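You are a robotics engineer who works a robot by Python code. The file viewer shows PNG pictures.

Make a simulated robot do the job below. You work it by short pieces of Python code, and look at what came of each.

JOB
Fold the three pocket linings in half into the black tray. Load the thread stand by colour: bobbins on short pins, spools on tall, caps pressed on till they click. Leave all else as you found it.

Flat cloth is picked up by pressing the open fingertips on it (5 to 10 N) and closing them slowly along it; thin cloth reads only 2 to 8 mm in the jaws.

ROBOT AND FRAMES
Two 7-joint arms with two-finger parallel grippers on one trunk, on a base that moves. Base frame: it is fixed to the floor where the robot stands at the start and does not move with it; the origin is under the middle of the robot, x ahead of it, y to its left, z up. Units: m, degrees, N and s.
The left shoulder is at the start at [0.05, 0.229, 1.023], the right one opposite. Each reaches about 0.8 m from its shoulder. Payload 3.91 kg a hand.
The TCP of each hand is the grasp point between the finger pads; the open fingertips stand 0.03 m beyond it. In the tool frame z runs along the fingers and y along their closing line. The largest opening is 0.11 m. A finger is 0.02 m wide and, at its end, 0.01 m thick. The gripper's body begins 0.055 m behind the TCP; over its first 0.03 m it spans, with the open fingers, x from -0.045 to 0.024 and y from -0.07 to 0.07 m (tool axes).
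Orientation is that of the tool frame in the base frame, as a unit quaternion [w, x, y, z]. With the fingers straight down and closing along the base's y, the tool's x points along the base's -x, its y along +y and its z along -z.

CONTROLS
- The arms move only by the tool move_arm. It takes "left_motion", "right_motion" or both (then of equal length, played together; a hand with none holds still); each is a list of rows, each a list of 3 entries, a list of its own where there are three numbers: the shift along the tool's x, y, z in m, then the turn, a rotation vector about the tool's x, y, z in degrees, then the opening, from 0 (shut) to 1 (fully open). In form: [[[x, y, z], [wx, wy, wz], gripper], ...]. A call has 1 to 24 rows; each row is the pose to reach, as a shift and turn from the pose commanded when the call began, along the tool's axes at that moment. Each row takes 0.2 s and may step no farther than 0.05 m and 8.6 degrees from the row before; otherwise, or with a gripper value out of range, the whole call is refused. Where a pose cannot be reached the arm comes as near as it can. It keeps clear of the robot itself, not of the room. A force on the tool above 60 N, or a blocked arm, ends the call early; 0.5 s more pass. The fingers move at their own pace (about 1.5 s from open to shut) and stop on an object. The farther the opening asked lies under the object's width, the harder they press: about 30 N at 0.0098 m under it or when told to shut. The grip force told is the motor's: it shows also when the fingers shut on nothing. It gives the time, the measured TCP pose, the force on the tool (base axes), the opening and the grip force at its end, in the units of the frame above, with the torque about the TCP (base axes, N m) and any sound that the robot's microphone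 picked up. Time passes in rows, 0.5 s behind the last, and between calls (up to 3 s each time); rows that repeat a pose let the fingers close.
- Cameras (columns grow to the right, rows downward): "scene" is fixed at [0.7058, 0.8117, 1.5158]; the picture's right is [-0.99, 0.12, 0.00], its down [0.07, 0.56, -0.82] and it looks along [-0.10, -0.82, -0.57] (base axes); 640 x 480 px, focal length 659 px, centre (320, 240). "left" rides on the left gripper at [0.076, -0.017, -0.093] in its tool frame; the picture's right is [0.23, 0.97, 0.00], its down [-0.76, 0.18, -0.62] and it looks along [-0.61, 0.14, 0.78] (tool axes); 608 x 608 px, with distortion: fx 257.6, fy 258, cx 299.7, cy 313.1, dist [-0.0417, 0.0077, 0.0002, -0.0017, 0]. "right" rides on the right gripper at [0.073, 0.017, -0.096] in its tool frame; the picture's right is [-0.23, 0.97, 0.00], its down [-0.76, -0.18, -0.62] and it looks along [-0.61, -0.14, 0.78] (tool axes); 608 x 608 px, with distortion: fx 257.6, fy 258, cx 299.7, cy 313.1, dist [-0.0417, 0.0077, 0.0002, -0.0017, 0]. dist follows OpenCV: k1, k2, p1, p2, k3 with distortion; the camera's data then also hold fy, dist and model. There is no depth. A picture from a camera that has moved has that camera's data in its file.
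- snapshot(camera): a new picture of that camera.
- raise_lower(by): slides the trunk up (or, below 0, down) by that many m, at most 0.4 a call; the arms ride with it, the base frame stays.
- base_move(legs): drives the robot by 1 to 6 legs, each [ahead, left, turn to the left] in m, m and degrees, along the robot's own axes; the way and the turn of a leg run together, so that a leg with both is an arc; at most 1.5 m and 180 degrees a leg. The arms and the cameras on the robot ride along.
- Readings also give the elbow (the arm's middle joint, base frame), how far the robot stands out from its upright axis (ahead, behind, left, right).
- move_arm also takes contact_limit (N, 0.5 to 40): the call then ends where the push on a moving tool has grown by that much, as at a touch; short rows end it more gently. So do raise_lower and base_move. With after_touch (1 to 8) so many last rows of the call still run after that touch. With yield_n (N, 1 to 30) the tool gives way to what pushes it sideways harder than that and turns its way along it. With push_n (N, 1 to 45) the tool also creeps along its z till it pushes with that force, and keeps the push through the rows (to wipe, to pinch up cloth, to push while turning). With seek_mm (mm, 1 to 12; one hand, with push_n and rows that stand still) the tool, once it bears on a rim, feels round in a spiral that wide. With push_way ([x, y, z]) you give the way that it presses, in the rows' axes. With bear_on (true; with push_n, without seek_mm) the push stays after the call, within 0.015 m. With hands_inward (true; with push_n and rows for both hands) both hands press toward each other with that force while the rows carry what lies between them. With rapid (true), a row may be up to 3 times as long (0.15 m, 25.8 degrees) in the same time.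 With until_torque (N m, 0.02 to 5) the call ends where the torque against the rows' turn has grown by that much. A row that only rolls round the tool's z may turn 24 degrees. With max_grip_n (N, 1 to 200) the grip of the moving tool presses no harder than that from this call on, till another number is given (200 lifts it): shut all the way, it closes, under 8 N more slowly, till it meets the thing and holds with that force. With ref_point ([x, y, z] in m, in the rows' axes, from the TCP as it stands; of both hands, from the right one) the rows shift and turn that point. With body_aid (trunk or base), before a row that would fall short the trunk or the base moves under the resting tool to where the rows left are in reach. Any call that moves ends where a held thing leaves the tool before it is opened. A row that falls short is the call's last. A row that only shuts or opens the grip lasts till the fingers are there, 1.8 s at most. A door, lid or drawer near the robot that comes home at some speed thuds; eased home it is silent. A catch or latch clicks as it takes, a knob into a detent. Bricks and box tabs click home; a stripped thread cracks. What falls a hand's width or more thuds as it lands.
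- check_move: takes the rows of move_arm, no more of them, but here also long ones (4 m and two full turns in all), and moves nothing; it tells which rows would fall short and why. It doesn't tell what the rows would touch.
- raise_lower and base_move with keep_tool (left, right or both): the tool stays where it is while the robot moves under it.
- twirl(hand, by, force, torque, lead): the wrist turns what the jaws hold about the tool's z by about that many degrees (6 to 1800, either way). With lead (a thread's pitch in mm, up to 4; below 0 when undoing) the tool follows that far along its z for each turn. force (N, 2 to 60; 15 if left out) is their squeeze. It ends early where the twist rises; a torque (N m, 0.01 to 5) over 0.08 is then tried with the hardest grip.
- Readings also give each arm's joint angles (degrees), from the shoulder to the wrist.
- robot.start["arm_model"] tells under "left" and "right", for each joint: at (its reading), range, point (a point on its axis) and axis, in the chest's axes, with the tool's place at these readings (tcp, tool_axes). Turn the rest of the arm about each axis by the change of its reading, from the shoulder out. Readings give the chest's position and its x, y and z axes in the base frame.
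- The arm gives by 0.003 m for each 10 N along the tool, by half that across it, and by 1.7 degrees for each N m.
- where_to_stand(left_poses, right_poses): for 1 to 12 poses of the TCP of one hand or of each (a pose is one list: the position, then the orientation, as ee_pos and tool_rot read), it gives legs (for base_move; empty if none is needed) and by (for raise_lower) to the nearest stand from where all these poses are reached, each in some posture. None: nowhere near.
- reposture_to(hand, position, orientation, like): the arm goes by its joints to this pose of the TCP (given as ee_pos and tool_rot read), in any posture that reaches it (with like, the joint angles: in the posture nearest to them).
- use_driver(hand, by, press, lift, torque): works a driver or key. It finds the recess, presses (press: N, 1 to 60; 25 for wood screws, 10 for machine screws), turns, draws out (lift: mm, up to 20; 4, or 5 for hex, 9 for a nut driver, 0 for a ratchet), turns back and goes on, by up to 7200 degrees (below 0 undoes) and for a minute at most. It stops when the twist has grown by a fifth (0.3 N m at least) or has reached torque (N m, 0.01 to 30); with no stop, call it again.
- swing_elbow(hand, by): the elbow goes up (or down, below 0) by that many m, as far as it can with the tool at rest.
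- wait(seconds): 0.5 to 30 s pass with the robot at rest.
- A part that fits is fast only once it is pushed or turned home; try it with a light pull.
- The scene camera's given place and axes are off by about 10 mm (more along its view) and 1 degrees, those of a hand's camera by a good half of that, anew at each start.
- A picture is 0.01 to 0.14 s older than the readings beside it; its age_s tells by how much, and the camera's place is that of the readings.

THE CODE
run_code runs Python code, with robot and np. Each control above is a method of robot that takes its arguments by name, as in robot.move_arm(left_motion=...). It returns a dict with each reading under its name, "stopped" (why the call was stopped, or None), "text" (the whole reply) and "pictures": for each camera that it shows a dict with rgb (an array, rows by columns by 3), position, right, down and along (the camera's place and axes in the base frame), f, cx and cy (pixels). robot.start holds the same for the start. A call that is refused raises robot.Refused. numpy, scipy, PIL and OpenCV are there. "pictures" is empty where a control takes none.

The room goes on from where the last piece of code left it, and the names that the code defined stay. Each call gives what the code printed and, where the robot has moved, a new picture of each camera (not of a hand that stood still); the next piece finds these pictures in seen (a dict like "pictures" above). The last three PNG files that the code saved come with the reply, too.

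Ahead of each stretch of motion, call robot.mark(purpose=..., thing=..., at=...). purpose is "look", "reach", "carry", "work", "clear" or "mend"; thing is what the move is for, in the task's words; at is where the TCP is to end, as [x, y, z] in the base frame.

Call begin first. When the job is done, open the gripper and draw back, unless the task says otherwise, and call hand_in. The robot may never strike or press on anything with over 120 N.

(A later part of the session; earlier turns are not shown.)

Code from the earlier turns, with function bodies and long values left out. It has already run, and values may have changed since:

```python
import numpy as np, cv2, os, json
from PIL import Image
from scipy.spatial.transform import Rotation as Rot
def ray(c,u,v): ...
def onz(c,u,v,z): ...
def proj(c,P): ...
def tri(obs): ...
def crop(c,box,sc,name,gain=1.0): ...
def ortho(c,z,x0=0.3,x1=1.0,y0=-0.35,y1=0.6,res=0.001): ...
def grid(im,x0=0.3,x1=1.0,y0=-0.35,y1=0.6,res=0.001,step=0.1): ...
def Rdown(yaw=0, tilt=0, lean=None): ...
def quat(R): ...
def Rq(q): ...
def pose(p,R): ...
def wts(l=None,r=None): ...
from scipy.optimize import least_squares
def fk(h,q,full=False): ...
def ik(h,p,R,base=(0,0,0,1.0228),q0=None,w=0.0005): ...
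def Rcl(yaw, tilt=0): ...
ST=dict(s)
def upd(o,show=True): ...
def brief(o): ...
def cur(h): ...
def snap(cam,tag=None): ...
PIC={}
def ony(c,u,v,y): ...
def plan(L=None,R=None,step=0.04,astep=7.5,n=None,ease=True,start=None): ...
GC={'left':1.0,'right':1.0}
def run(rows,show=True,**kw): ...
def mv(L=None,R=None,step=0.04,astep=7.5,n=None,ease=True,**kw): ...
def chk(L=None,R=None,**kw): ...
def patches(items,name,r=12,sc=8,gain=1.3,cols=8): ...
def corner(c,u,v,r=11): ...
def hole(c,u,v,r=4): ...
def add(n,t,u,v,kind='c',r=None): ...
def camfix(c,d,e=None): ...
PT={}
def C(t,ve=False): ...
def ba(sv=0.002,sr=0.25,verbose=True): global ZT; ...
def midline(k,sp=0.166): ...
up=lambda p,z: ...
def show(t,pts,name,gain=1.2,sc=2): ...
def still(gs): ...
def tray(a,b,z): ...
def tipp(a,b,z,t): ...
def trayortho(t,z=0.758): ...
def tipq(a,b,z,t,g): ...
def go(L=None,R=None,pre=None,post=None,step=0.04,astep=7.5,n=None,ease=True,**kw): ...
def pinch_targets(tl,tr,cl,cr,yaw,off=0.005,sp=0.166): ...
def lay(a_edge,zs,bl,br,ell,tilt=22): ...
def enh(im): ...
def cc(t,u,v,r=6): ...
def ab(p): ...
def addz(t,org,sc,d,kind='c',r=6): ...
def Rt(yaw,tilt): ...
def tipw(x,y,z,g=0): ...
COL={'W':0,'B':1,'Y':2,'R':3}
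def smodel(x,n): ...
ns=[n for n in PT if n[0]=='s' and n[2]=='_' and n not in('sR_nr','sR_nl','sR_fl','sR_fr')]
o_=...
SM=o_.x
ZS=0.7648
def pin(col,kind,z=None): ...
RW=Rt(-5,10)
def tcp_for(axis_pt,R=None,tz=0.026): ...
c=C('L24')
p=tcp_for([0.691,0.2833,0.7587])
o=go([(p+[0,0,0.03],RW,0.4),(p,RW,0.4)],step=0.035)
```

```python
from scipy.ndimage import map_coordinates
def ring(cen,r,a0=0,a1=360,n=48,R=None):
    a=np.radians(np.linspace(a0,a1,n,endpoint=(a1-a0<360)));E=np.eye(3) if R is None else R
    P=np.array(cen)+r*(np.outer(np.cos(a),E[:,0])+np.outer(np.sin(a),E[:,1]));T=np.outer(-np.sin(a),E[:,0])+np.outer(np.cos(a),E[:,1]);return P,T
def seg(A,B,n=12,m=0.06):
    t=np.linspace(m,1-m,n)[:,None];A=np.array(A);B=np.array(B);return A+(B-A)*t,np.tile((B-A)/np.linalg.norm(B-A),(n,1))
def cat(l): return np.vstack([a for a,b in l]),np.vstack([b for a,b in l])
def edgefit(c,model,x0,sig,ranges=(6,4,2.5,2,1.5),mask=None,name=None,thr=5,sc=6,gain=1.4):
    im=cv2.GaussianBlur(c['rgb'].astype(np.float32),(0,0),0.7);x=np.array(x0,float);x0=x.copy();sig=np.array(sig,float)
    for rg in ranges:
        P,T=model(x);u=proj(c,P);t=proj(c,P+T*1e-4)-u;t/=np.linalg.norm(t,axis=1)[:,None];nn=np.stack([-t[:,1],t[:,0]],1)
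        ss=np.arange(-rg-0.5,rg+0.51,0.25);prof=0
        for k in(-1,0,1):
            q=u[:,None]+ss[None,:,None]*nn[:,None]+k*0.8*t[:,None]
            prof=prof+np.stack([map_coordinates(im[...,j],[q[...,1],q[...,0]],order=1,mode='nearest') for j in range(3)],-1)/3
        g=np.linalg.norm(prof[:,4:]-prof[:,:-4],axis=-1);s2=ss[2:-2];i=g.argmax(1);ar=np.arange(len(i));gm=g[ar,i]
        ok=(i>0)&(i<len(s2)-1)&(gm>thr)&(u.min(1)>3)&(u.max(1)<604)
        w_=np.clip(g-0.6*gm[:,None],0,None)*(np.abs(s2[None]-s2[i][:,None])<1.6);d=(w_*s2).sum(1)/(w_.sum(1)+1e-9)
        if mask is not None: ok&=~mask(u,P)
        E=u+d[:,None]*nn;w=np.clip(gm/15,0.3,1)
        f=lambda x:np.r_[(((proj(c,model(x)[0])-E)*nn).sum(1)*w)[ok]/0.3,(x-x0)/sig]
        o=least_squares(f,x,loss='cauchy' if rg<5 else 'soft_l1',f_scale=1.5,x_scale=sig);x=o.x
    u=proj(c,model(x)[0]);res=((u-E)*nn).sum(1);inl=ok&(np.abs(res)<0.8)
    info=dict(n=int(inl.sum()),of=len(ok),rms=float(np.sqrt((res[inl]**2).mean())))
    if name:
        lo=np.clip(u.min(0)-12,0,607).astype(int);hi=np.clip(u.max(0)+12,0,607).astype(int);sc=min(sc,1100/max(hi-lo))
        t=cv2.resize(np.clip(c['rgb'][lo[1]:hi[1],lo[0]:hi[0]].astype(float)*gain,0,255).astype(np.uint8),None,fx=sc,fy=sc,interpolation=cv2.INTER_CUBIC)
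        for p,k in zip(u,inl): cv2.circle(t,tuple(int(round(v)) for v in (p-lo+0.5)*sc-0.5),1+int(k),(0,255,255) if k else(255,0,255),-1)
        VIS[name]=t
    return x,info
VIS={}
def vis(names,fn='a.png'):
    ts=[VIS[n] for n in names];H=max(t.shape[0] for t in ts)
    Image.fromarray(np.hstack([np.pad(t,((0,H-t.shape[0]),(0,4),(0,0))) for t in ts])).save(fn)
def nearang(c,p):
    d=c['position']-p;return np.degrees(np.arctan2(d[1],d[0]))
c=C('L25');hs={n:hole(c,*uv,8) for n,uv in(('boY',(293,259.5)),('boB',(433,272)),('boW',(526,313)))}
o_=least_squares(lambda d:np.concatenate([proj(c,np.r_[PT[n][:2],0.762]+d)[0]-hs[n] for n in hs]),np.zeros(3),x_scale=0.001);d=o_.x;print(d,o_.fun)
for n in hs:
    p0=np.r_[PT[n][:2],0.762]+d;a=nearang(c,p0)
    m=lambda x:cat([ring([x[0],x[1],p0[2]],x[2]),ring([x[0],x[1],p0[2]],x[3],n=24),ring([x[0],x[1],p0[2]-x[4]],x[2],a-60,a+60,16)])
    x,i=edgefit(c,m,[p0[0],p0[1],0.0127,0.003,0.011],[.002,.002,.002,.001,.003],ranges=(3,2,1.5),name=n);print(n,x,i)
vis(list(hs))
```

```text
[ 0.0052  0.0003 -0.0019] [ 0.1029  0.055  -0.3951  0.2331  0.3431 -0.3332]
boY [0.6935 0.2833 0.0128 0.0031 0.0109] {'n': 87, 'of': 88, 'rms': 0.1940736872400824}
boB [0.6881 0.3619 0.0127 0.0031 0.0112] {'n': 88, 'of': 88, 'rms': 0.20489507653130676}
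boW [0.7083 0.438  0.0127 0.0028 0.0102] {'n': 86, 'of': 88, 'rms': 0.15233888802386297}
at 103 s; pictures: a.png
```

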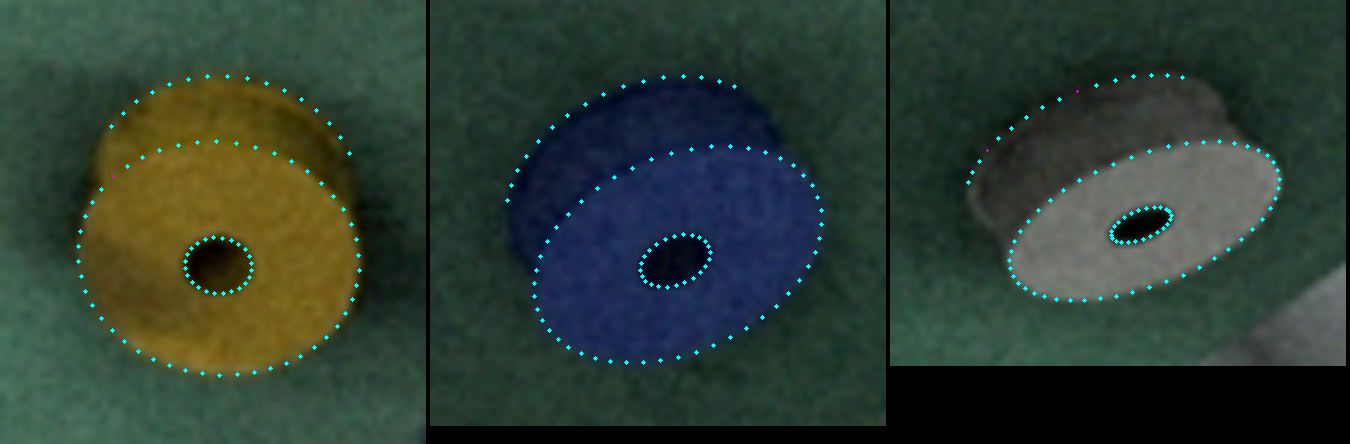

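```python
RB,HB=0.01275,0.011
def fitbob(c,p0,name='bob',held=False,ranges=(6,4,2.5,1.5),sz=0.003):
    a=nearang(c,p0)
    if held: m=lambda x:cat([ring(x,RB,a-55,a+55,18),ring(x,RB,a+125,a+235,18),ring(x,0.003,n=24),ring(x-[0,0,HB],RB,a-45,a+45,14)])
    else: m=lambda x:cat([ring(x,RB),ring(x,0.003,n=24),ring(x-[0,0,HB],RB,a-60,a+60,16)])
    return edgefit(c,m,p0,[.004,.004,sz],ranges=ranges,name=name)
x,i=fitbob(c,np.array([0.6935,0.2833,0.7601]),ranges=(2,1.5));print(x,i)
p=tcp_for([x[0],x[1],x[2]-HB+0.0072]);print(p)
o=go([(p,RW,0.4)],step=0.008,contact_limit=3)
o=run(dict(left_motion=still([0,0])),max_grip_n=20)
c=C(snap('left','L26'));xg,i=fitbob(c,x,held=True,ranges=(4,2.5,1.5));print(xg,i,'in tool',c['R'].T@(xg-c['tcp']));vis(['bob'])
```

```text
[0.6935 0.2833 0.7601] {'n': 87, 'of': 88, 'rms': 0.20049165982205636}
[0.689  0.2837 0.7819]
t=103.6 stop=None
 l p=[0.6882 0.2842 0.7821] F=[-0.2  0.1 -0.3] w=0.0429 g=0.1 q=[  73  131 -118  110   79  -39   34]
 r p=[ 0.0996 -0.3886  0.9203] F=[ 0.   0.  -0.2] w=0.0667 g=0.0 q=[ 73  72 -74 135 -95  93 -20] 
 base [0.1388, 0.0201, -56.7] [0.1395, 0.0193, 1.1244] ["left joints allow a turn about the tool's z of: [210.0, -150.0]"]
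t=104.8 stop=None
 l p=[0.6883 0.2842 0.7821] F=[0.  0.3 0.1] w=0.0246 g=17.0 q=[  73  131 -118  110   79  -39   34]
 r p=[ 0.0996 -0.3886  0.9203] F=[ 0.   0.1 -0.3] w=0.0667 g=0.2 q=[ 73  72 -74 135 -95  93 -20] 
 base [0.1388, 0.0201, -56.7] [0.1395, 0.0193, 1.1244] ["left joints allow a turn about the tool's z of: [210.0, -150.0]"]
[0.6938 0.2837 0.7602] {'n': 68, 'of': 74, 'rms': 0.19557834654986125} in tool [-0.0017 -0.      0.0225]
at 105 s; pictures: scene, left, a.png
```

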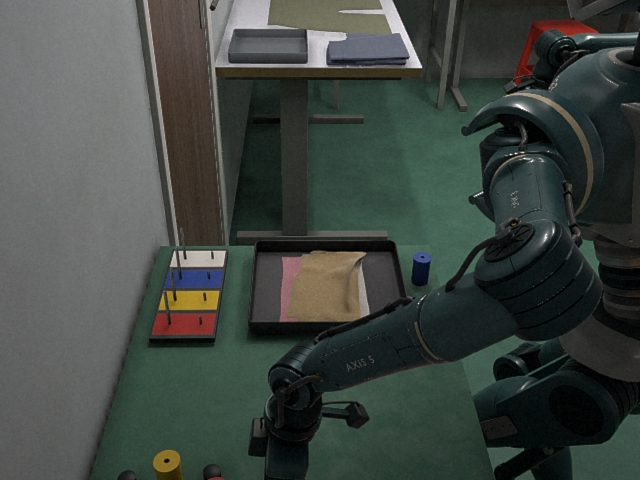

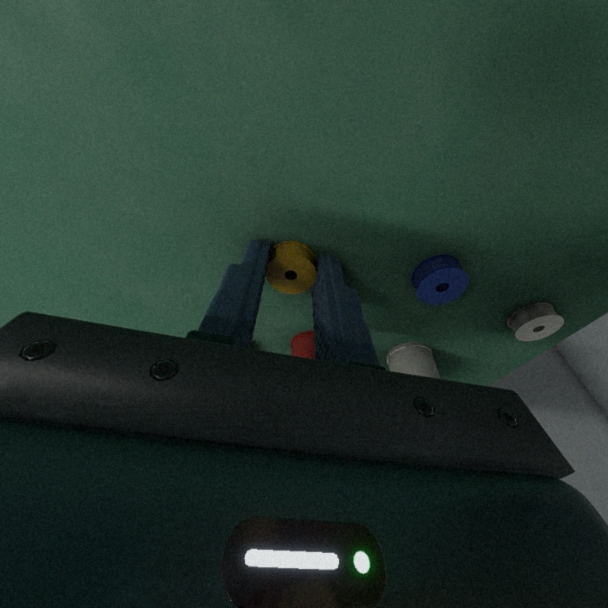

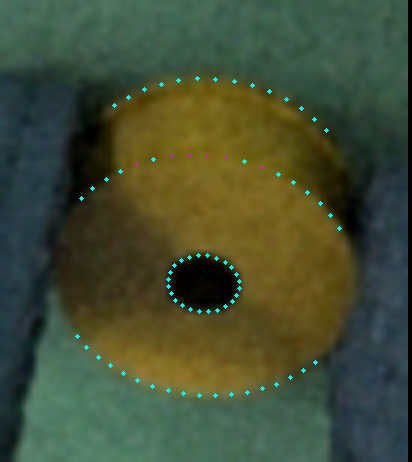

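```python
HELD=dict(t=c['R'].T@(xg-c['tcp']),R=c['R'].copy())
def tcp_held(top,R=None):
    R=HELD['R'] if R is None else R;return np.array(top)-R@HELD['t']
def carry_to(top,zt=0.865,step=0.04,R=None):
    a,_=cur('left');R=HELD['R'] if R is None else R;e=tcp_held(top,R);d=(e-a)*[1,1,0];d/=np.linalg.norm(d)
    zt=max(zt,e[2]+0.012)
    return go([(up(a,a[2]+0.6*(zt-a[2])),None,0),(up(a+0.07*d,zt),None,0),(up(e-0.07*d,zt),R,0),(e,R,0)],step=step)
def gmask(c):
    w=c['width'];polys=[]
    for sy in(-1,1):
        pts=[c['tcp']+c['R']@np.array([x_,sy*(w/2+y_),z_]) for x_ in(-0.012,0.014) for y_,z_ in((-0.002,0.032),(0.012,0.032),(0.02,0.005),(-0.002,-0.05),(0.02,-0.05))]
        polys.append(cv2.convexHull(proj(c,pts).astype(np.int32)))
    M=np.zeros((608,608),np.uint8)
    for p in polys: cv2.fillConvexPoly(M,p,1)
    cv2.fillPoly(M,[np.array([[0,322],[22,308],[520,386],[580,470],[608,480],[608,608],[0,608]])],1)
    return M
def cylmask(M,c,top,r,h):
    pts=np.vstack([ring(top,r+0.001)[0],ring(np.array(top)-[0,0,h],r+0.001)[0]]);cv2.fillConvexPoly(M,cv2.convexHull(proj(c,pts).astype(np.int32)),1)
ON=[]  # things on the stand: (col,kind,radius,height)
def fitstand(c,d0=(0,0,0),held=None,name='stand',ranges=(9,6,4,2.5,1.5),rs=0.004):
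    M=gmask(c);d0=np.array(d0,float)
    if held: cylmask(M,c,*held)
    for col,kind,r,h in ON: cylmask(M,c,pin(col,kind,ZS+h)+d0,r+0.002,h)
    M=cv2.dilate(M,np.ones((3,3),np.uint8))
    l=[]
    for col in COL:
        q=[np.r_[smodel(SM,'s%s_%s'%(col,k)),ZS] for k in('nr','nl','fl','fr')]
        l+=[seg(q[0],q[1],10),seg(q[1],q[2],18),seg(q[2],q[3],10),seg(q[3],q[0],18)]
    P0,T0=cat(l);cen=c['tcp'].copy()
    X=lambda x,P:(P-cen)@Rot.from_rotvec(x[3:6]).as_matrix().T+cen+x[:3]
    mask=lambda u,P:M[np.clip(u[:,1].round().astype(int),0,607),np.clip(u[:,0].round().astype(int),0,607)]>0
    x,i=edgefit(c,lambda x:(X(x,P0),T0),np.r_[d0,0,0,0],[.004]*3+[rs]*3,ranges=ranges,mask=mask,name=name,gain=1.3)
    return (lambda P:X(x,np.array(P))),x,i
def overlay(c,curves,box,name,sc=7,gain=1.5):
    t=cv2.resize(np.clip(c['rgb'][box[1]:box[3],box[0]:box[2]].astype(float)*gain,0,255).astype(np.uint8),None,fx=sc,fy=sc,interpolation=cv2.INTER_CUBIC)
    for P,colr in curves:
        for p in proj(c,P): cv2.circle(t,tuple(int(round(v)) for v in (p-box[:2]+0.5)*sc-0.5),1,colr,-1)
    VIS[name]=t
def pincurves(c,F,col,kind):
    r,h=(0.002,0.016) if kind=='s' else(0.0025,0.071);b=F(pin(col,kind));t=F(pin(col,kind,ZS+h));a=np.radians(nearang(c,b));n=np.array([-np.sin(a),np.cos(a),0])
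    return np.vstack([ring(b,r,n=20)[0],seg(b+n*r,t+n*r,16)[0],seg(b-n*r,t-n*r,16)[0],[t]])
robot.mark(purpose='carry',thing='yellow bobbin',at=[0.784,-0.109,0.799])
o=carry_to(pin('Y','s',0.805))
c=C(snap('left','L27'));xh,i=fitbob(c,c['tcp']+c['R']@HELD['t'],held=True,ranges=(3,2,1.5),sz=0.0005);print('held',xh,i,c['R'].T@(xh-c['tcp']))
F,xs,i=fitstand(c,held=(xh,RB,HB));print(xs,i);print('pin',F(pin('Y','s',0.781)))
overlay(c,[(pincurves(c,F,k,'s'),(0,255,255)) for k in 'WBYR'],np.array([160,170,420,330]),'pins',5);vis(['bob','pins']);vis(['stand'],'b.png')
```

```text
t=107.9 stop=None
 l p=[ 0.7835 -0.1089  0.8259] F=[-0.2  0.   0. ] w=0.0246 g=17.2 q=[ 69  72 -84  90  74 -73  73]
 r p=[ 0.0996 -0.3885  0.9203] F=[ 0.1  0.3 -0.3] w=0.0667 g=0.0 q=[ 73  72 -74 135 -94  93 -20] 
 base [0.1388, 0.0201, -56.7] [0.1397, 0.0193, 1.1239] ["left joints allow a turn about the tool's z of: [240.0, -100.0]"]
held [ 0.7891 -0.1096  0.8037] {'n': 67, 'of': 74, 'rms': 0.24119026727051357} [-0.0017 -0.0001  0.0228]
[ 0.0027 -0.0029 -0.0001 -0.0052  0.0098  0.0019] {'n': 141, 'of': 224, 'rms': 0.21275792243147326}
pin [ 0.7912 -0.1121  0.7809]
at 108 s; pictures: scene, left, a.png, b.png
```

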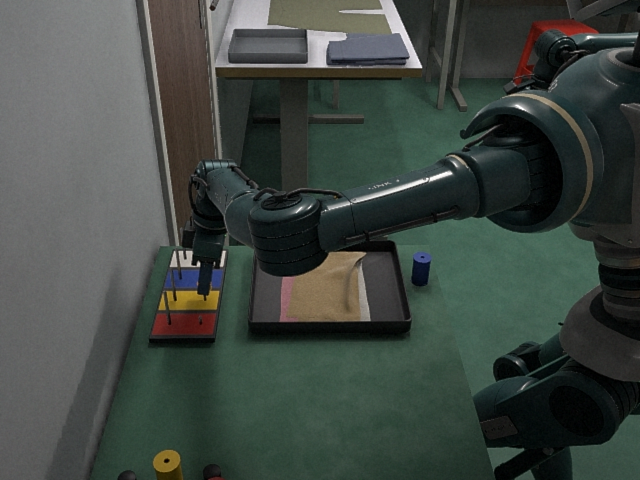

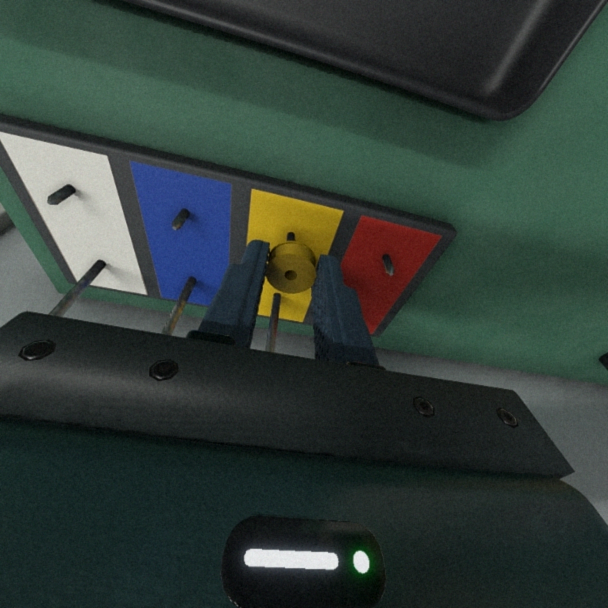

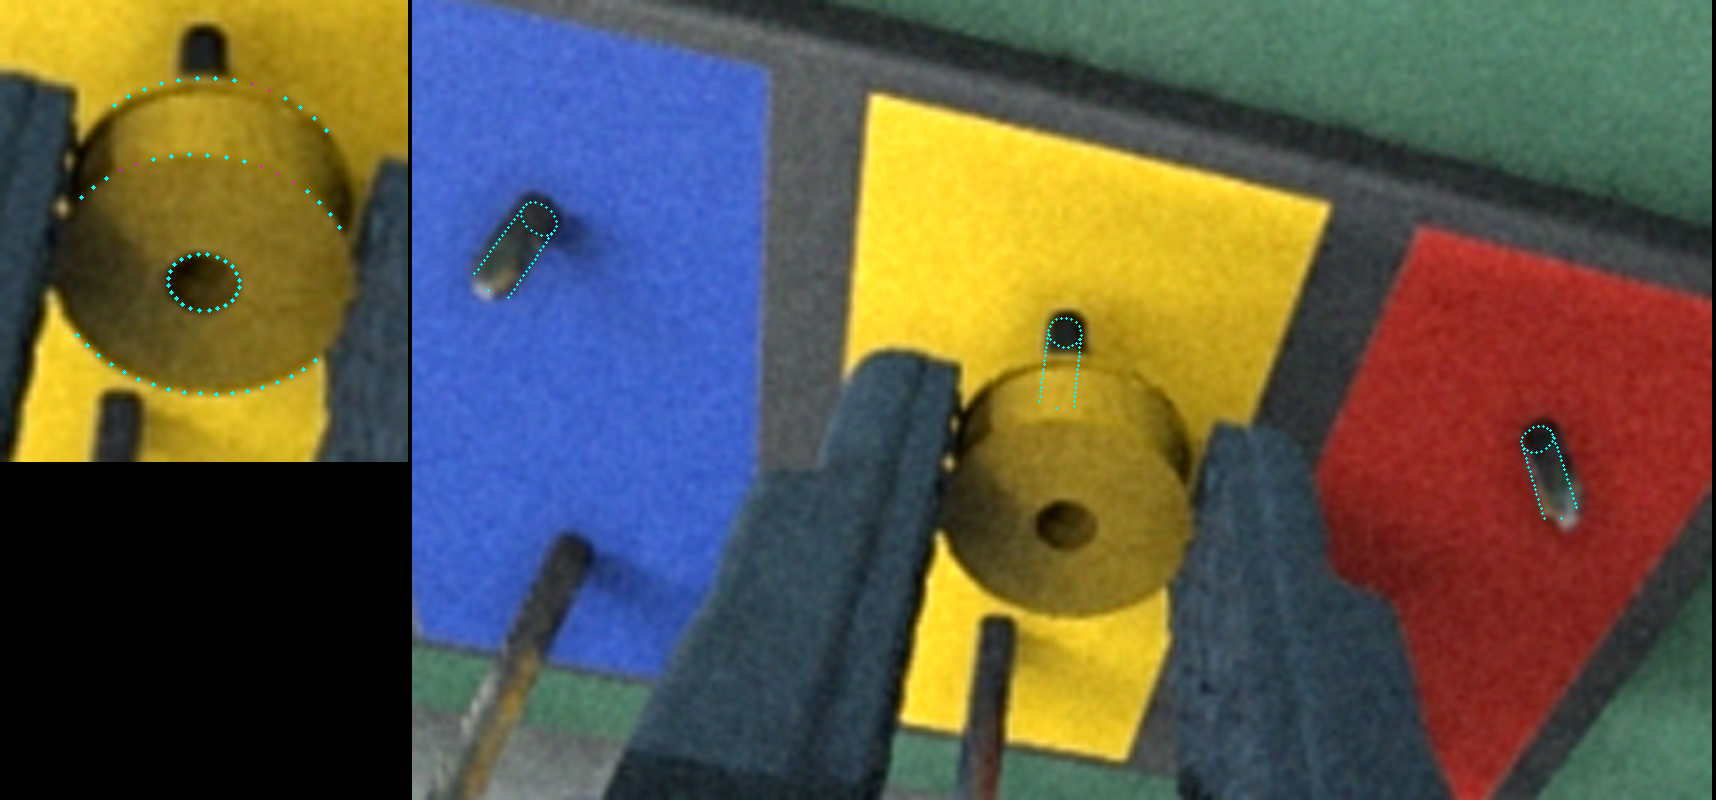

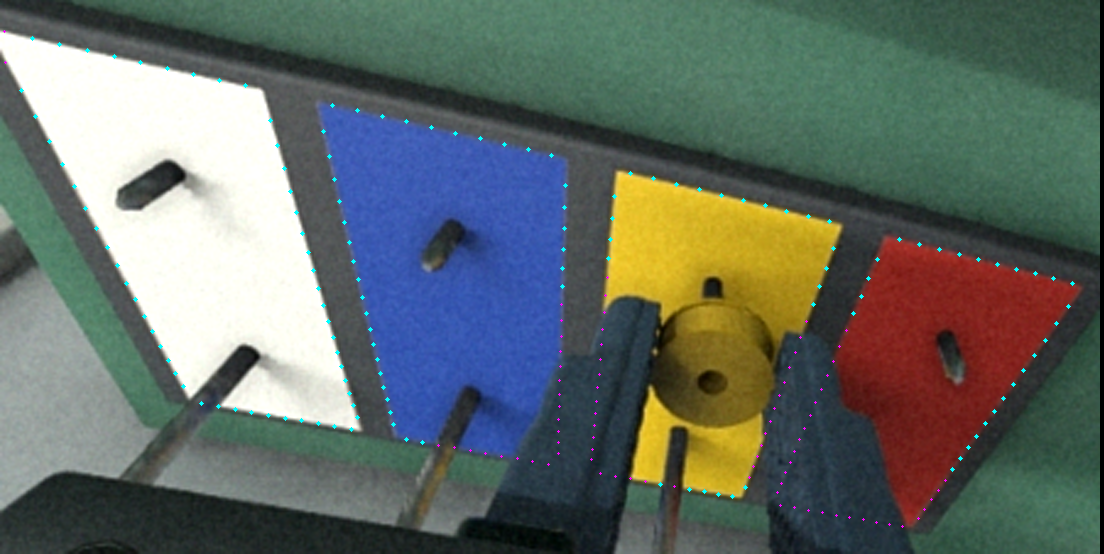

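```python
su=np.array([np.cos(SM[2]),np.sin(SM[2]),0]);sv=np.array([-su[1],su[0],0])
def fitpin(c,F,col,kind,z0=0.001,z1=0.012,r0=0.0024,name='pin',base=True):
    b0=F(pin(col,kind));ez=F(pin(col,kind,ZS+1))-b0;a=nearang(c,b0);n=np.array([-np.sin(np.radians(a)),np.cos(np.radians(a)),0])
    def m(x):
        b=b0+x[0]*su+x[1]*sv;l=[seg(b+s_*n*x[2]+ez*z0,b+s_*n*x[2]+ez*z1,10) for s_ in(-1,1)]
        if base: l.append(ring(b,x[2],a-70,a+70,10))
        return cat(l)
    return edgefit(c,m,[0,0,r0],[.001,.001,.0005],ranges=(2,1.5,1.5),name=name)
for k in 'WBR': print(k,fitpin(c,F,k,'s',name='p'+k))
print('Y',fitpin(c,F,'Y','s',z1=0.003,name='pY'))
for k in 'WBY': print(k,'t',fitpin(c,F,k,'t',z1=0.02,name='t'+k))
vis(['pW','pB','pR','pY','tW','tB','tY'])
```

```text
W (array([-0.0008, -0.    ,  0.0024]), {'n': 30, 'of': 30, 'rms': 0.10773040548938176})
B (array([-0.0008,  0.0001,  0.0025]), {'n': 30, 'of': 30, 'rms': 0.15926882581850885})
R (array([-0.0008,  0.0002,  0.0024]), {'n': 30, 'of': 30, 'rms': 0.23060871615774275})
Y (array([-0.0006,  0.0002,  0.0024]), {'n': 30, 'of': 30, 'rms': 0.08915205663919507})
W t (array([-0.0006, -0.0003,  0.0029]), {'n': 30, 'of': 30, 'rms': 0.0957098846862765})
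B t (array([-0.0007,  0.0001,  0.0028]), {'n': 30, 'of': 30, 'rms': 0.11129296211715586})
Y t (array([-0.0006,  0.0001,  0.0028]), {'n': 30, 'of': 30, 'rms': 0.07457525120272103})
at 108 s; pictures: a.png
```

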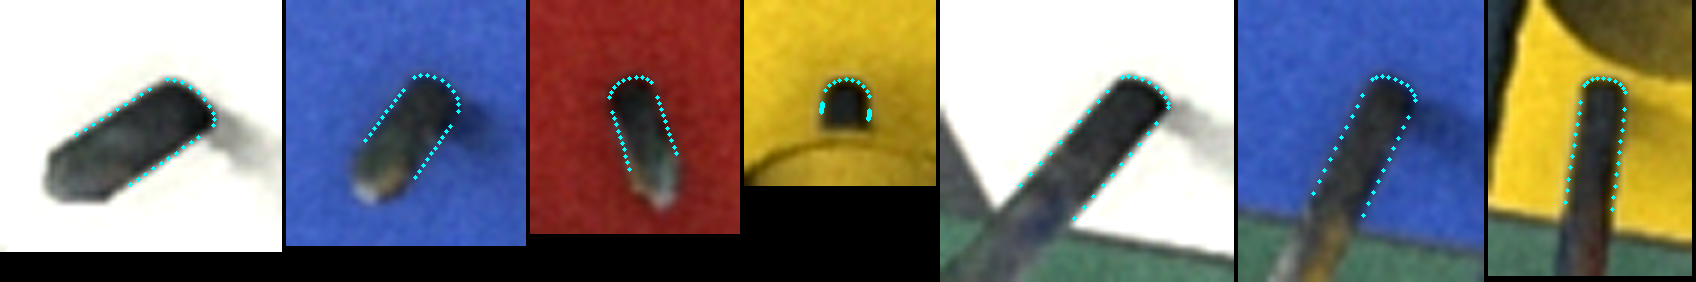

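```python
SM[6]-=0.00075;SM[7]-=0.00065
def shift(d,g=0,n=2,extra=None,**kw):
    """move the left tool by d (base axes) from its commanded pose"""
    _,R=cur('left');ds=[np.array(d,float)*(k+1)/n for k in range(n)]+[np.array(e,float) for e in(extra or [])]
    return run(dict(left_motion=[[[round(float(v),5) for v in R.T@e],[0,0,0],float(g)] for e in ds]),**kw)
def look_bob(col,tag,d0=(0.0027,-0.0029,0)):
    c=C(snap('left',tag));xh,i=fitbob(c,c['tcp']+c['R']@HELD['t'],held=True,ranges=(3,2,1.5),sz=0.0004)
    F,xs,j=fitstand(c,d0,held=(xh,RB,HB));tip=F(pin(col,'s',0.7815));err=tip-(xh-[0,0,HB])
    print('held',c['R'].T@(xh-c['tcp']),i,'\nstand',xs,j,'\ntip - hole',err*1000,'mm');return err,xs,c,F
err=F(pin('Y','s',0.7815))-(xh-[0,0,HB]);print(err)
o=shift(err+[0,0,0.0025])
err,xs,c,F=look_bob('Y','L28')
```

```text
[ 0.0013 -0.0025 -0.0113]
t=108.7 stop=None
 l p=[ 0.7844 -0.1115  0.8173] F=[-0.3  0.1 -0.1] w=0.0246 g=17.2 q=[ 68  71 -84  89  73 -72  73]
 r p=[ 0.0995 -0.3886  0.9203] F=[ 0.1  0.2 -0.2] w=0.0667 g=0.1 q=[ 73  72 -74 135 -94  93 -20] 
 base [0.1388, 0.0201, -56.7] [0.1397, 0.0193, 1.1239] ["left joints allow a turn about the tool's z of: [240.0, -100.0]"]
held [-0.0017 -0.0002  0.0227] {'n': 68, 'of': 74, 'rms': 0.23139149618151433} 
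stand [ 0.0026 -0.0031 -0.0002 -0.0052  0.0103  0.0021] {'n': 136, 'of': 224, 'rms': 0.21883716839346853} 
tip - hole [ 0.4815  0.0059 -3.0629] mm
at 109 s; pictures: scene, left
```

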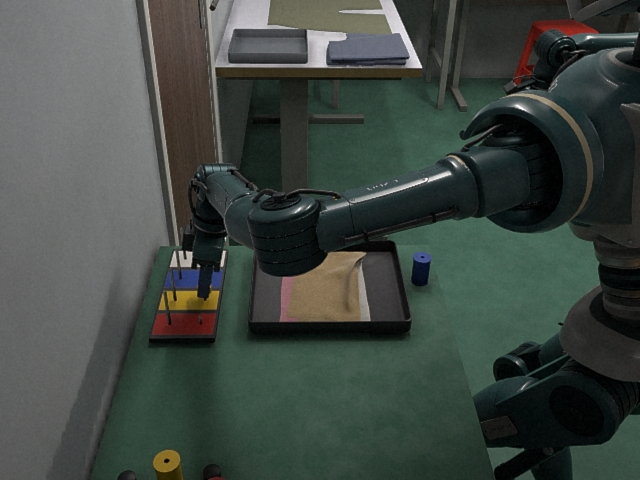

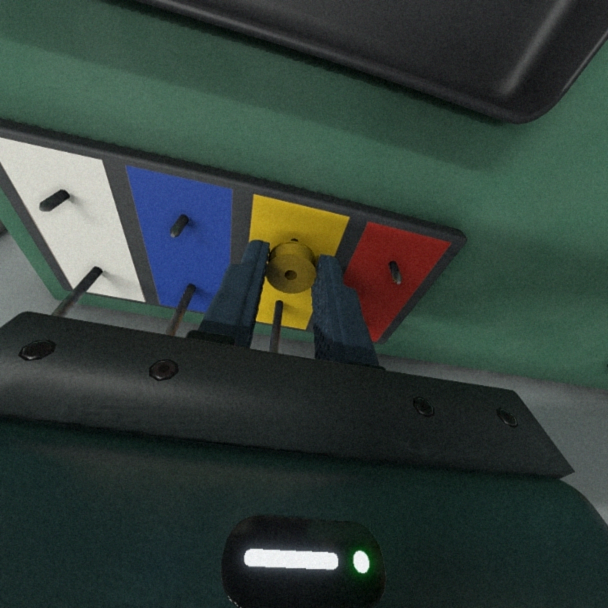

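```python
def sink(err,depth,lim=5,stepz=0.004,g=0):
    """correct sideways in the first row, then straight down by depth"""
    n=int(np.ceil(depth/stepz));ds=[[err[0],err[1],-depth*(k+1)/n] for k in range(n)]
    z0=cur('left')[0][2];o=shift(ds[0],g,1,ds[1:],contact_limit=lim);print('sank %.4f of %.4f'%(z0-cur('left')[0][2],depth));return o
o=sink(err*0.8,-err[2]+0.0167)
c=C(snap('left','L29'));crop(PIC['L29'],(230,200,350,320),8,'a.png',1.5)
```

```text
t=110.2 stop=None
 l p=[ 0.7847 -0.1114  0.7972] F=[-0.1 -0.5  0.3] w=0.0246 g=17.8 q=[ 66  70 -84  87  72 -70  73]
 r p=[ 0.0995 -0.3886  0.9203] F=[ 0.   0.3 -0.3] w=0.0667 g=0.0 q=[ 73  72 -74 135 -94  93 -20] 
 base [0.1388, 0.0201, -56.7] [0.1396, 0.0193, 1.1239] ["left joints allow a turn about the tool's z of: [240.0, -100.0]"]
sank 0.0201 of 0.0198
at 110 s; pictures: scene, left, a.png
```

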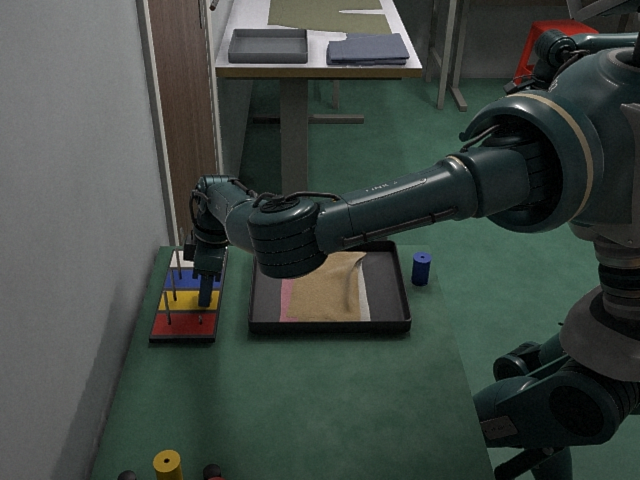

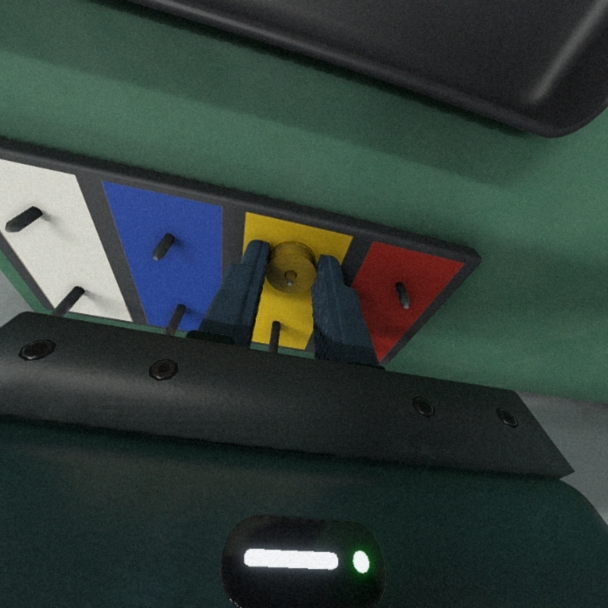

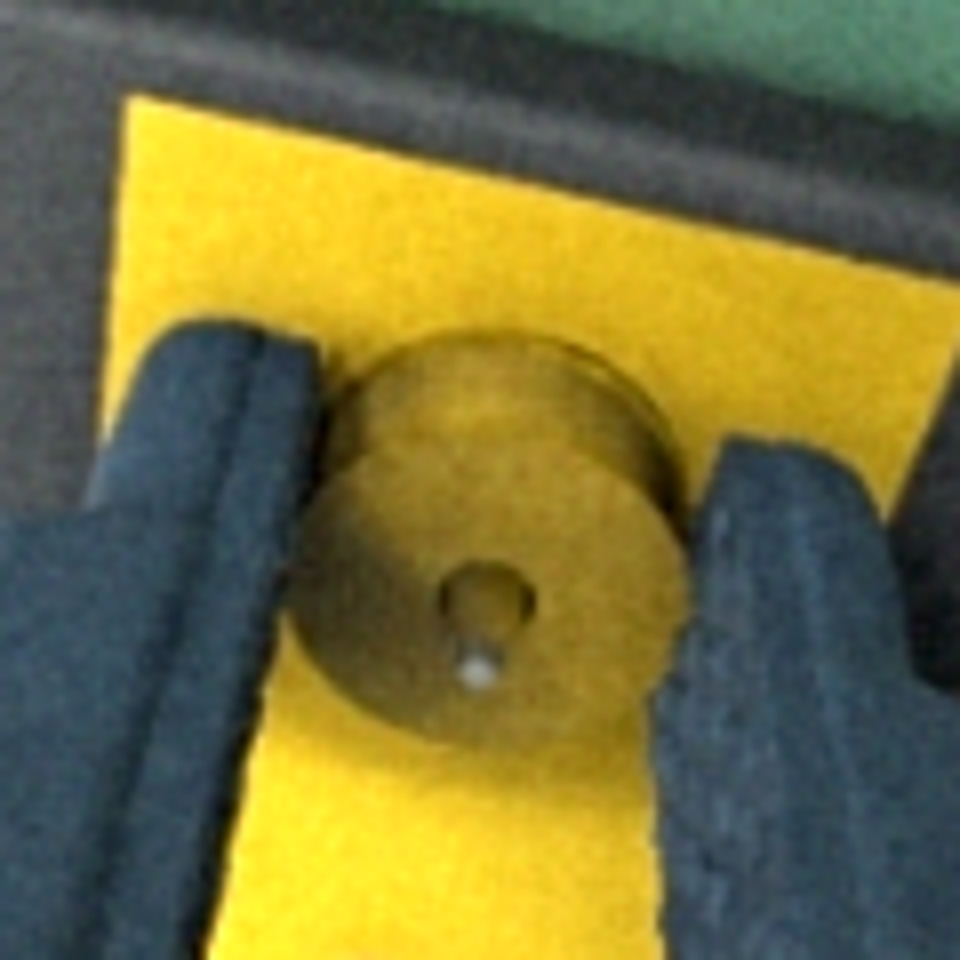

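```python
ON.append(('Y','s',RB,HB))
def fetch(p,g,gopen,thing,prev,R=None,zt=0.87,rise=0.04,step=0.045,back=0.06):
    """let go, rise, and come down at p from the near side and above"""
    R=RW if R is None else R;a,Ra=cur('left');d=(p-a)*[1,1,0];d/=np.linalg.norm(d)
    robot.mark(purpose='clear',thing=prev,at=[float(v) for v in a+[0,0,rise]])
    GC['left']=gopen;zt1=max(zt,a[2]+rise+0.01)
    w=[(a+[0,0,rise],Ra,gopen),(up(a+0.06*d+[-0.015,0,0],zt1),Ra,g),(up(p-back*d,zt),R,g),(p+[0,0,0.035],R,g),(p,R,g)]
    rows=plan(w,step=step);rows['left_motion']=still([gopen])+rows['left_motion']
    e=rows['left_motion'];l=np.array(e[-1][0]);m=np.array(e[-2][0])
    if np.linalg.norm(l-m)>0.008: e.insert(-1,[[round(float(v),5) for v in l+(m-l)*0.3],e[-1][1],e[-1][2]])
    t=robot.check_move(**rows)['text']
    if 'every row is in reach' not in t: print(t);raise RuntimeError('short')
    robot.mark(purpose='reach',thing=thing,at=[float(v) for v in p])
    return run(rows)
def grip_bob(x,tag):
    c=C(snap('left',tag+'a'));x,i=fitbob(c,np.array(x),name='b0');t=c['R'].T@(x-c['tcp']);print('before',x,i,t)
    assert i['n']>55 and abs(t[0]+0.001)<0.005 and abs(t[1])<0.006 and 0.0195<t[2]<0.0255,t
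    o=run(dict(left_motion=still([0,0])),max_grip_n=20)
    c=C(snap('left',tag));xg,i=fitbob(c,c['tcp']+c['R']@(t*[1,0,1]),held=True,ranges=(3,2.5,1.5),sz=0.0006)
    HELD.update(t=c['R'].T@(xg-c['tcp']),R=c['R'].copy());print('held',xg,i,HELD['t']);vis(['b0','bob'])
x=[0.6881,0.3619,0.7601];p=tcp_for([x[0],x[1],x[2]-HB+0.0075])
o=fetch(p,0.38,0.36,'blue bobbin','yellow bobbin')
grip_bob(x,'L30')
```

```text
t=114.5 stop=None
 l p=[0.6837 0.3622 0.785 ] F=[-0.2  0.   0.1] w=0.0425 g=0.0 q=[  72  136 -120  101   94  -36   12]
 r p=[ 0.0995 -0.3885  0.9203] F=[ 0.   0.2 -0.4] w=0.0667 g=0.0 q=[ 73  72 -74 135 -95  93 -20] 
 base [0.1388, 0.0201, -56.7] [0.1397, 0.0192, 1.1249] ["left joints allow a turn about the tool's z of: [180.0, -200.0]"]
before [0.6892 0.3623 0.7596] {'n': 88, 'of': 88, 'rms': 0.21319942689654078} [-0.001   0.0005  0.0259]
Traceback (most recent call last):
  File "code56", line 24, in <module>
    grip_bob(x,'L30')
    ~~~~~~~~^^^^^^^^^
  File "code56", line 18, in grip_bob
    assert i['n']>55 and abs(t[0]+0.001)<0.005 and abs(t[1])<0.006 and 0.0195<t[2]<0.0255,t
           ^^^^^^^^^^^^^^^^^^^^^^^^^^^^^^^^^^^^^^^^^^^^^^^^^^^^^^^^^^^^^^^^^^^^^^^^^^^^^^
AssertionError: [-0.001   0.0005  0.0259]
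at 114 s; pictures: scene, left
```

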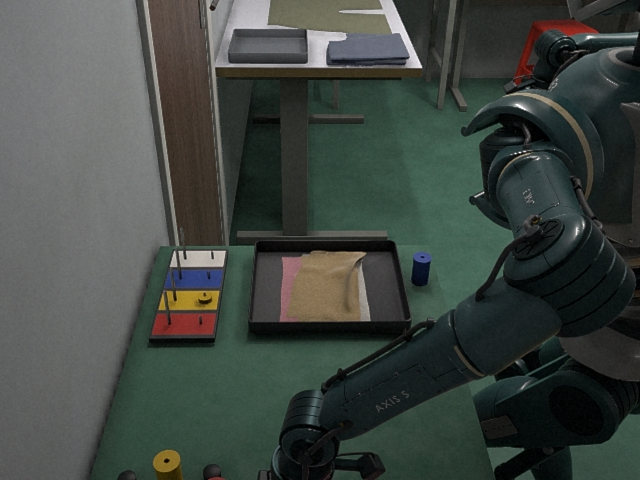

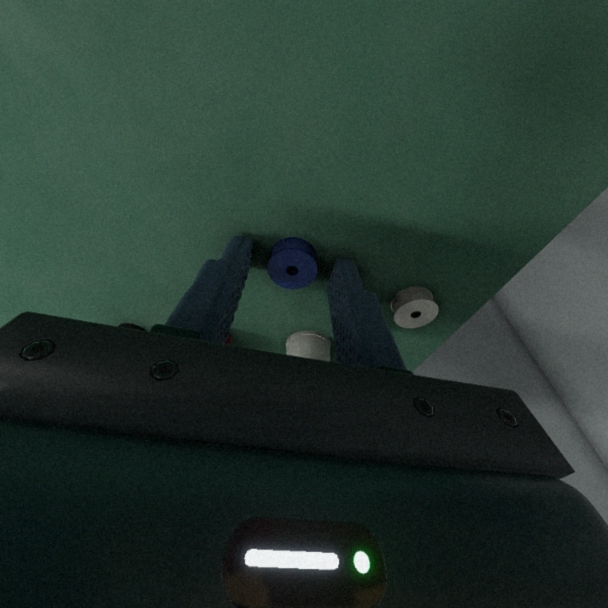

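```python
def grip_bob(x,tag):
    c=C(snap('left',tag+'a'));x,i=fitbob(c,np.array(x),name='b0');t=c['R'].T@(x-c['tcp']);print('before',x,i,t)
    want=np.array([-0.0012,0,0.0227]);d=c['R']@(t-want)
    assert i['n']>55 and np.abs(d).max()<0.008,d
    if np.abs(d).max()>0.0012: o=run(dict(left_motion=[[[round(float(v),5) for v in t-want],[0,0,0],g] for g in(GC['left']-0.06,0,0,0)]),max_grip_n=20);t=want
    else: o=run(dict(left_motion=still([0,0])),max_grip_n=20)
    c=C(snap('left',tag));xg,i=fitbob(c,c['tcp']+c['R']@(t*[1,0,1]),held=True,ranges=(4,2.5,1.5),sz=0.001)
    HELD.update(t=c['R'].T@(xg-c['tcp']),R=c['R'].copy());print('held',xg,i,HELD['t']);vis(['b0','bob'])
    assert 0.021<ST['left_width']<0.028 and i['n']>45
grip_bob(x,'L30')
D0=np.array([0.0026,-0.0031,-0.0002])
robot.mark(purpose='carry',thing='blue bobbin',at=[0.779,-0.174,0.797])
o=carry_to(pin('B','s',0.7815+HB+0.007)+D0,zt=0.87,step=0.045)
err,xs,c,F=look_bob('B','L31');vis(['bob','stand'],'b.png')
```

```text
before [0.6892 0.3623 0.7596] {'n': 88, 'of': 88, 'rms': 0.2268249985503871} [-0.001   0.0004  0.0259]
t=115.9 stop=None
 l p=[0.6844 0.363  0.7825] F=[0.  0.  0.1] w=0.0246 g=17.2 q=[  72  135 -121  100   94  -36   12]
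 r p=[ 0.0996 -0.3886  0.9203] F=[-0.1  0.1 -0.3] w=0.0667 g=0.0 q=[ 73  72 -74 135 -95  93 -20] 
 base [0.1388, 0.0201, -56.7] [0.1397, 0.0192, 1.1248] ["left joints allow a turn about the tool's z of: [180.0, -200.0]"]
held [0.69   0.3624 0.7597] {'n': 70, 'of': 74, 'rms': 0.2129974510032663} [-0.0017 -0.0002  0.0234]
t=119.5 stop=None
 l p=[ 0.7798 -0.174   0.8211] F=[-0.2  0.1  0.1] w=0.0246 g=16.6 q=[ 63  59 -71  81  67 -81  73]
 r p=[ 0.0996 -0.3886  0.9203] F=[-0.2  0.3 -0.2] w=0.0667 g=0.1 q=[ 73  72 -74 135 -94  93 -20] 
 base [0.1388, 0.0201, -56.7] [0.1396, 0.0193, 1.1236] ["left joints allow a turn about the tool's z of: [240.0, -100.0]"]
held [-0.0015 -0.0001  0.0232] {'n': 65, 'of': 74, 'rms': 0.2800608456293705} 
stand [ 0.0022 -0.0031 -0.0005 -0.0053  0.0123  0.0026] {'n': 138, 'of': 224, 'rms': 0.23562225682097362} 
tip - hole [-0.6553 -0.2543 -6.5648] mm
at 120 s; pictures: scene, left, a.png, b.png
```

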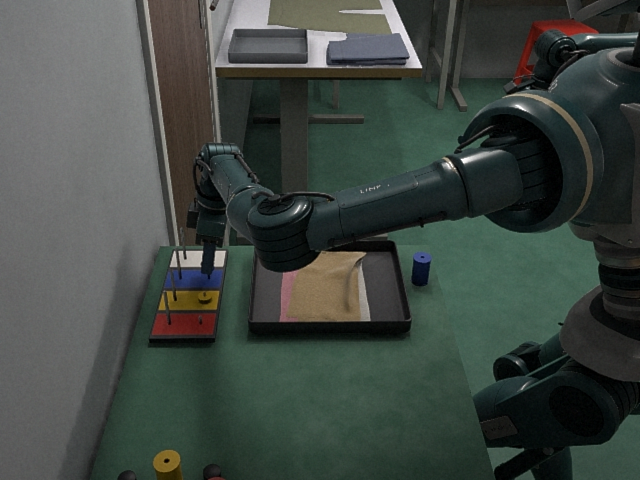

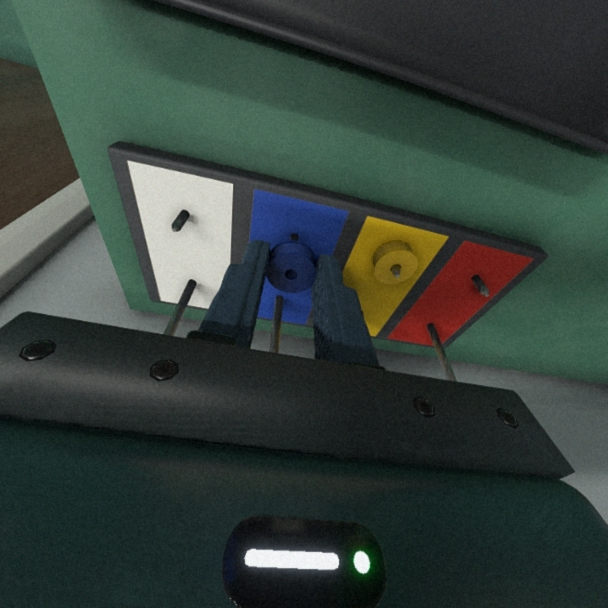

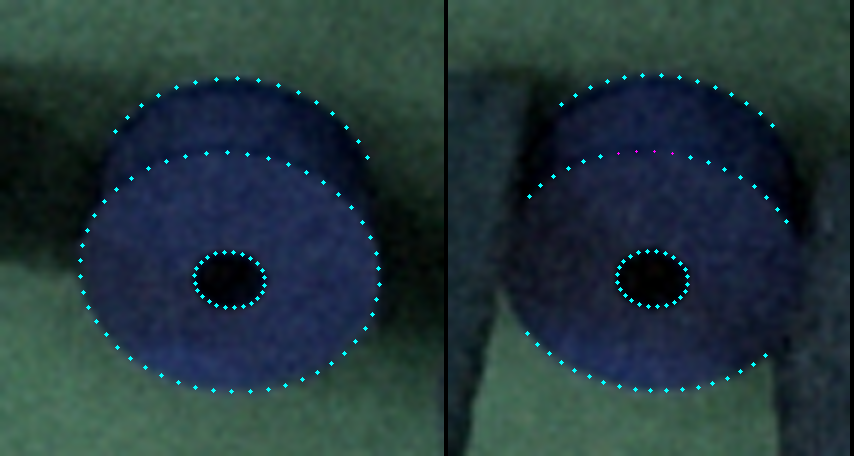

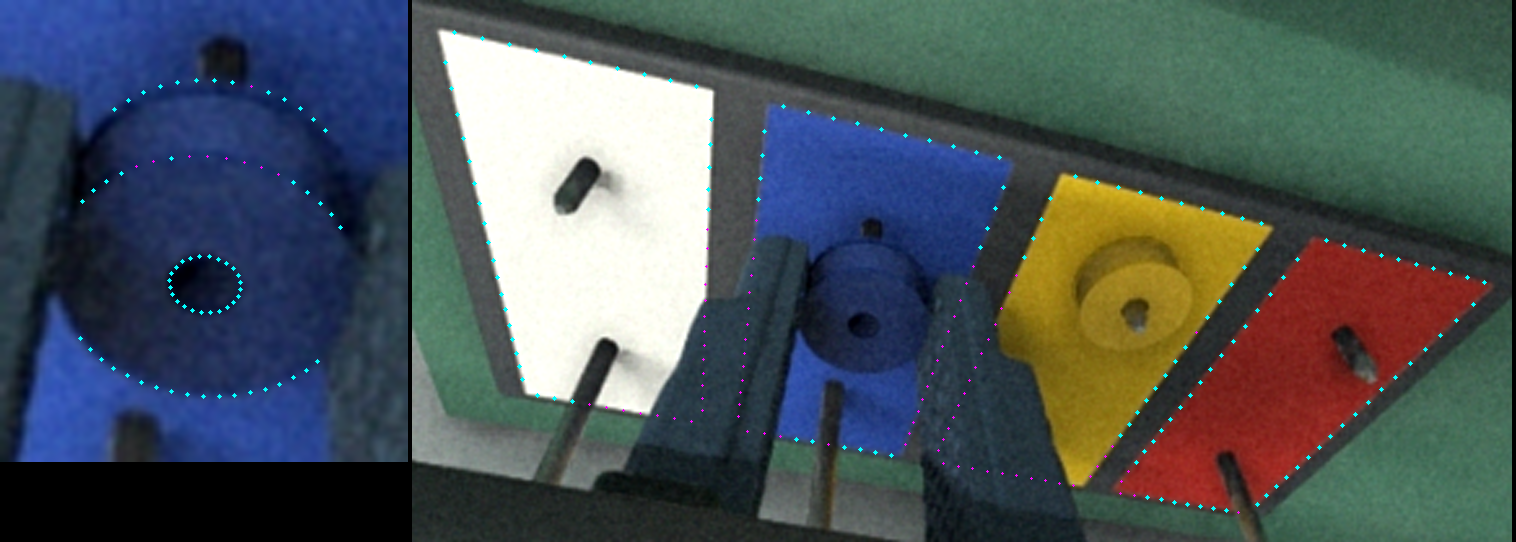

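```python
z0=cur('left')[0][2];dep=-err[2]+0.0165
o=sink(err,dep)
c=C(snap('left','L32'));crop(PIC['L32'],(230,200,350,320),6,'c.png',1.5)
assert z0-cur('left')[0][2]>dep-0.002
ON.append(('B','s',RB,HB))
x=[0.7095,0.4385,0.7595];p=tcp_for([x[0],x[1],x[2]-HB+0.0072])
o=fetch(p,0.38,0.36,'white bobbin','blue bobbin')
grip_bob(x,'L33')
```

```text
t=121.2 stop=None
 l p=[ 0.7794 -0.1742  0.7983] F=[ 0.1 -0.5  0.3] w=0.0246 g=17.4 q=[ 60  58 -71  79  66 -78  73]
 r p=[ 0.0995 -0.3886  0.9203] F=[-0.1  0.3 -0.1] w=0.0667 g=0.0 q=[ 73  72 -74 135 -94  93 -20] 
 base [0.1388, 0.0201, -56.7] [0.1396, 0.0194, 1.1236] ["left joints allow a turn about the tool's z of: [240.0, -100.0]"]
sank 0.0228 of 0.0231
t=126.0 stop=None
 l p=[0.7072 0.439  0.7825] F=[0.5 0.4 1.2] w=0.0425 g=0.0 q=[  81  136 -122   82  106  -43  -11]
 r p=[ 0.0996 -0.3886  0.9203] F=[-0.1  0.3 -0.1] w=0.0667 g=0.0 q=[ 73  72 -74 135 -94  93 -20] 
 base [0.1388, 0.0201, -56.7] [0.1396, 0.0193, 1.1233] ["left joints allow a turn about the tool's z of: [160.0, -210.0]"]
before [0.7108 0.4399 0.7605] {'n': 86, 'of': 88, 'rms': 0.2453244820738328} [0.0005 0.0012 0.0223]
t=127.5 stop=None
 l p=[0.7053 0.4405 0.7825] F=[0.  0.2 0.1] w=0.0246 g=16.4 q=[  81  136 -122   82  107  -44  -11]
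 r p=[ 0.0996 -0.3886  0.9203] F=[-0.1  0.3 -0.2] w=0.0667 g=0.0 q=[ 73  72 -74 135 -94  93 -20] 
 base [0.1388, 0.0201, -56.7] [0.1396, 0.0194, 1.1233] ["left joints allow a turn about the tool's z of: [160.0, -210.0]"]
held [0.7107 0.44   0.7604] {'n': 60, 'of': 74, 'rms': 0.23808722685080322} [-0.0015 -0.      0.0227]
at 128 s; pictures: scene, left, c.png, a.png
```

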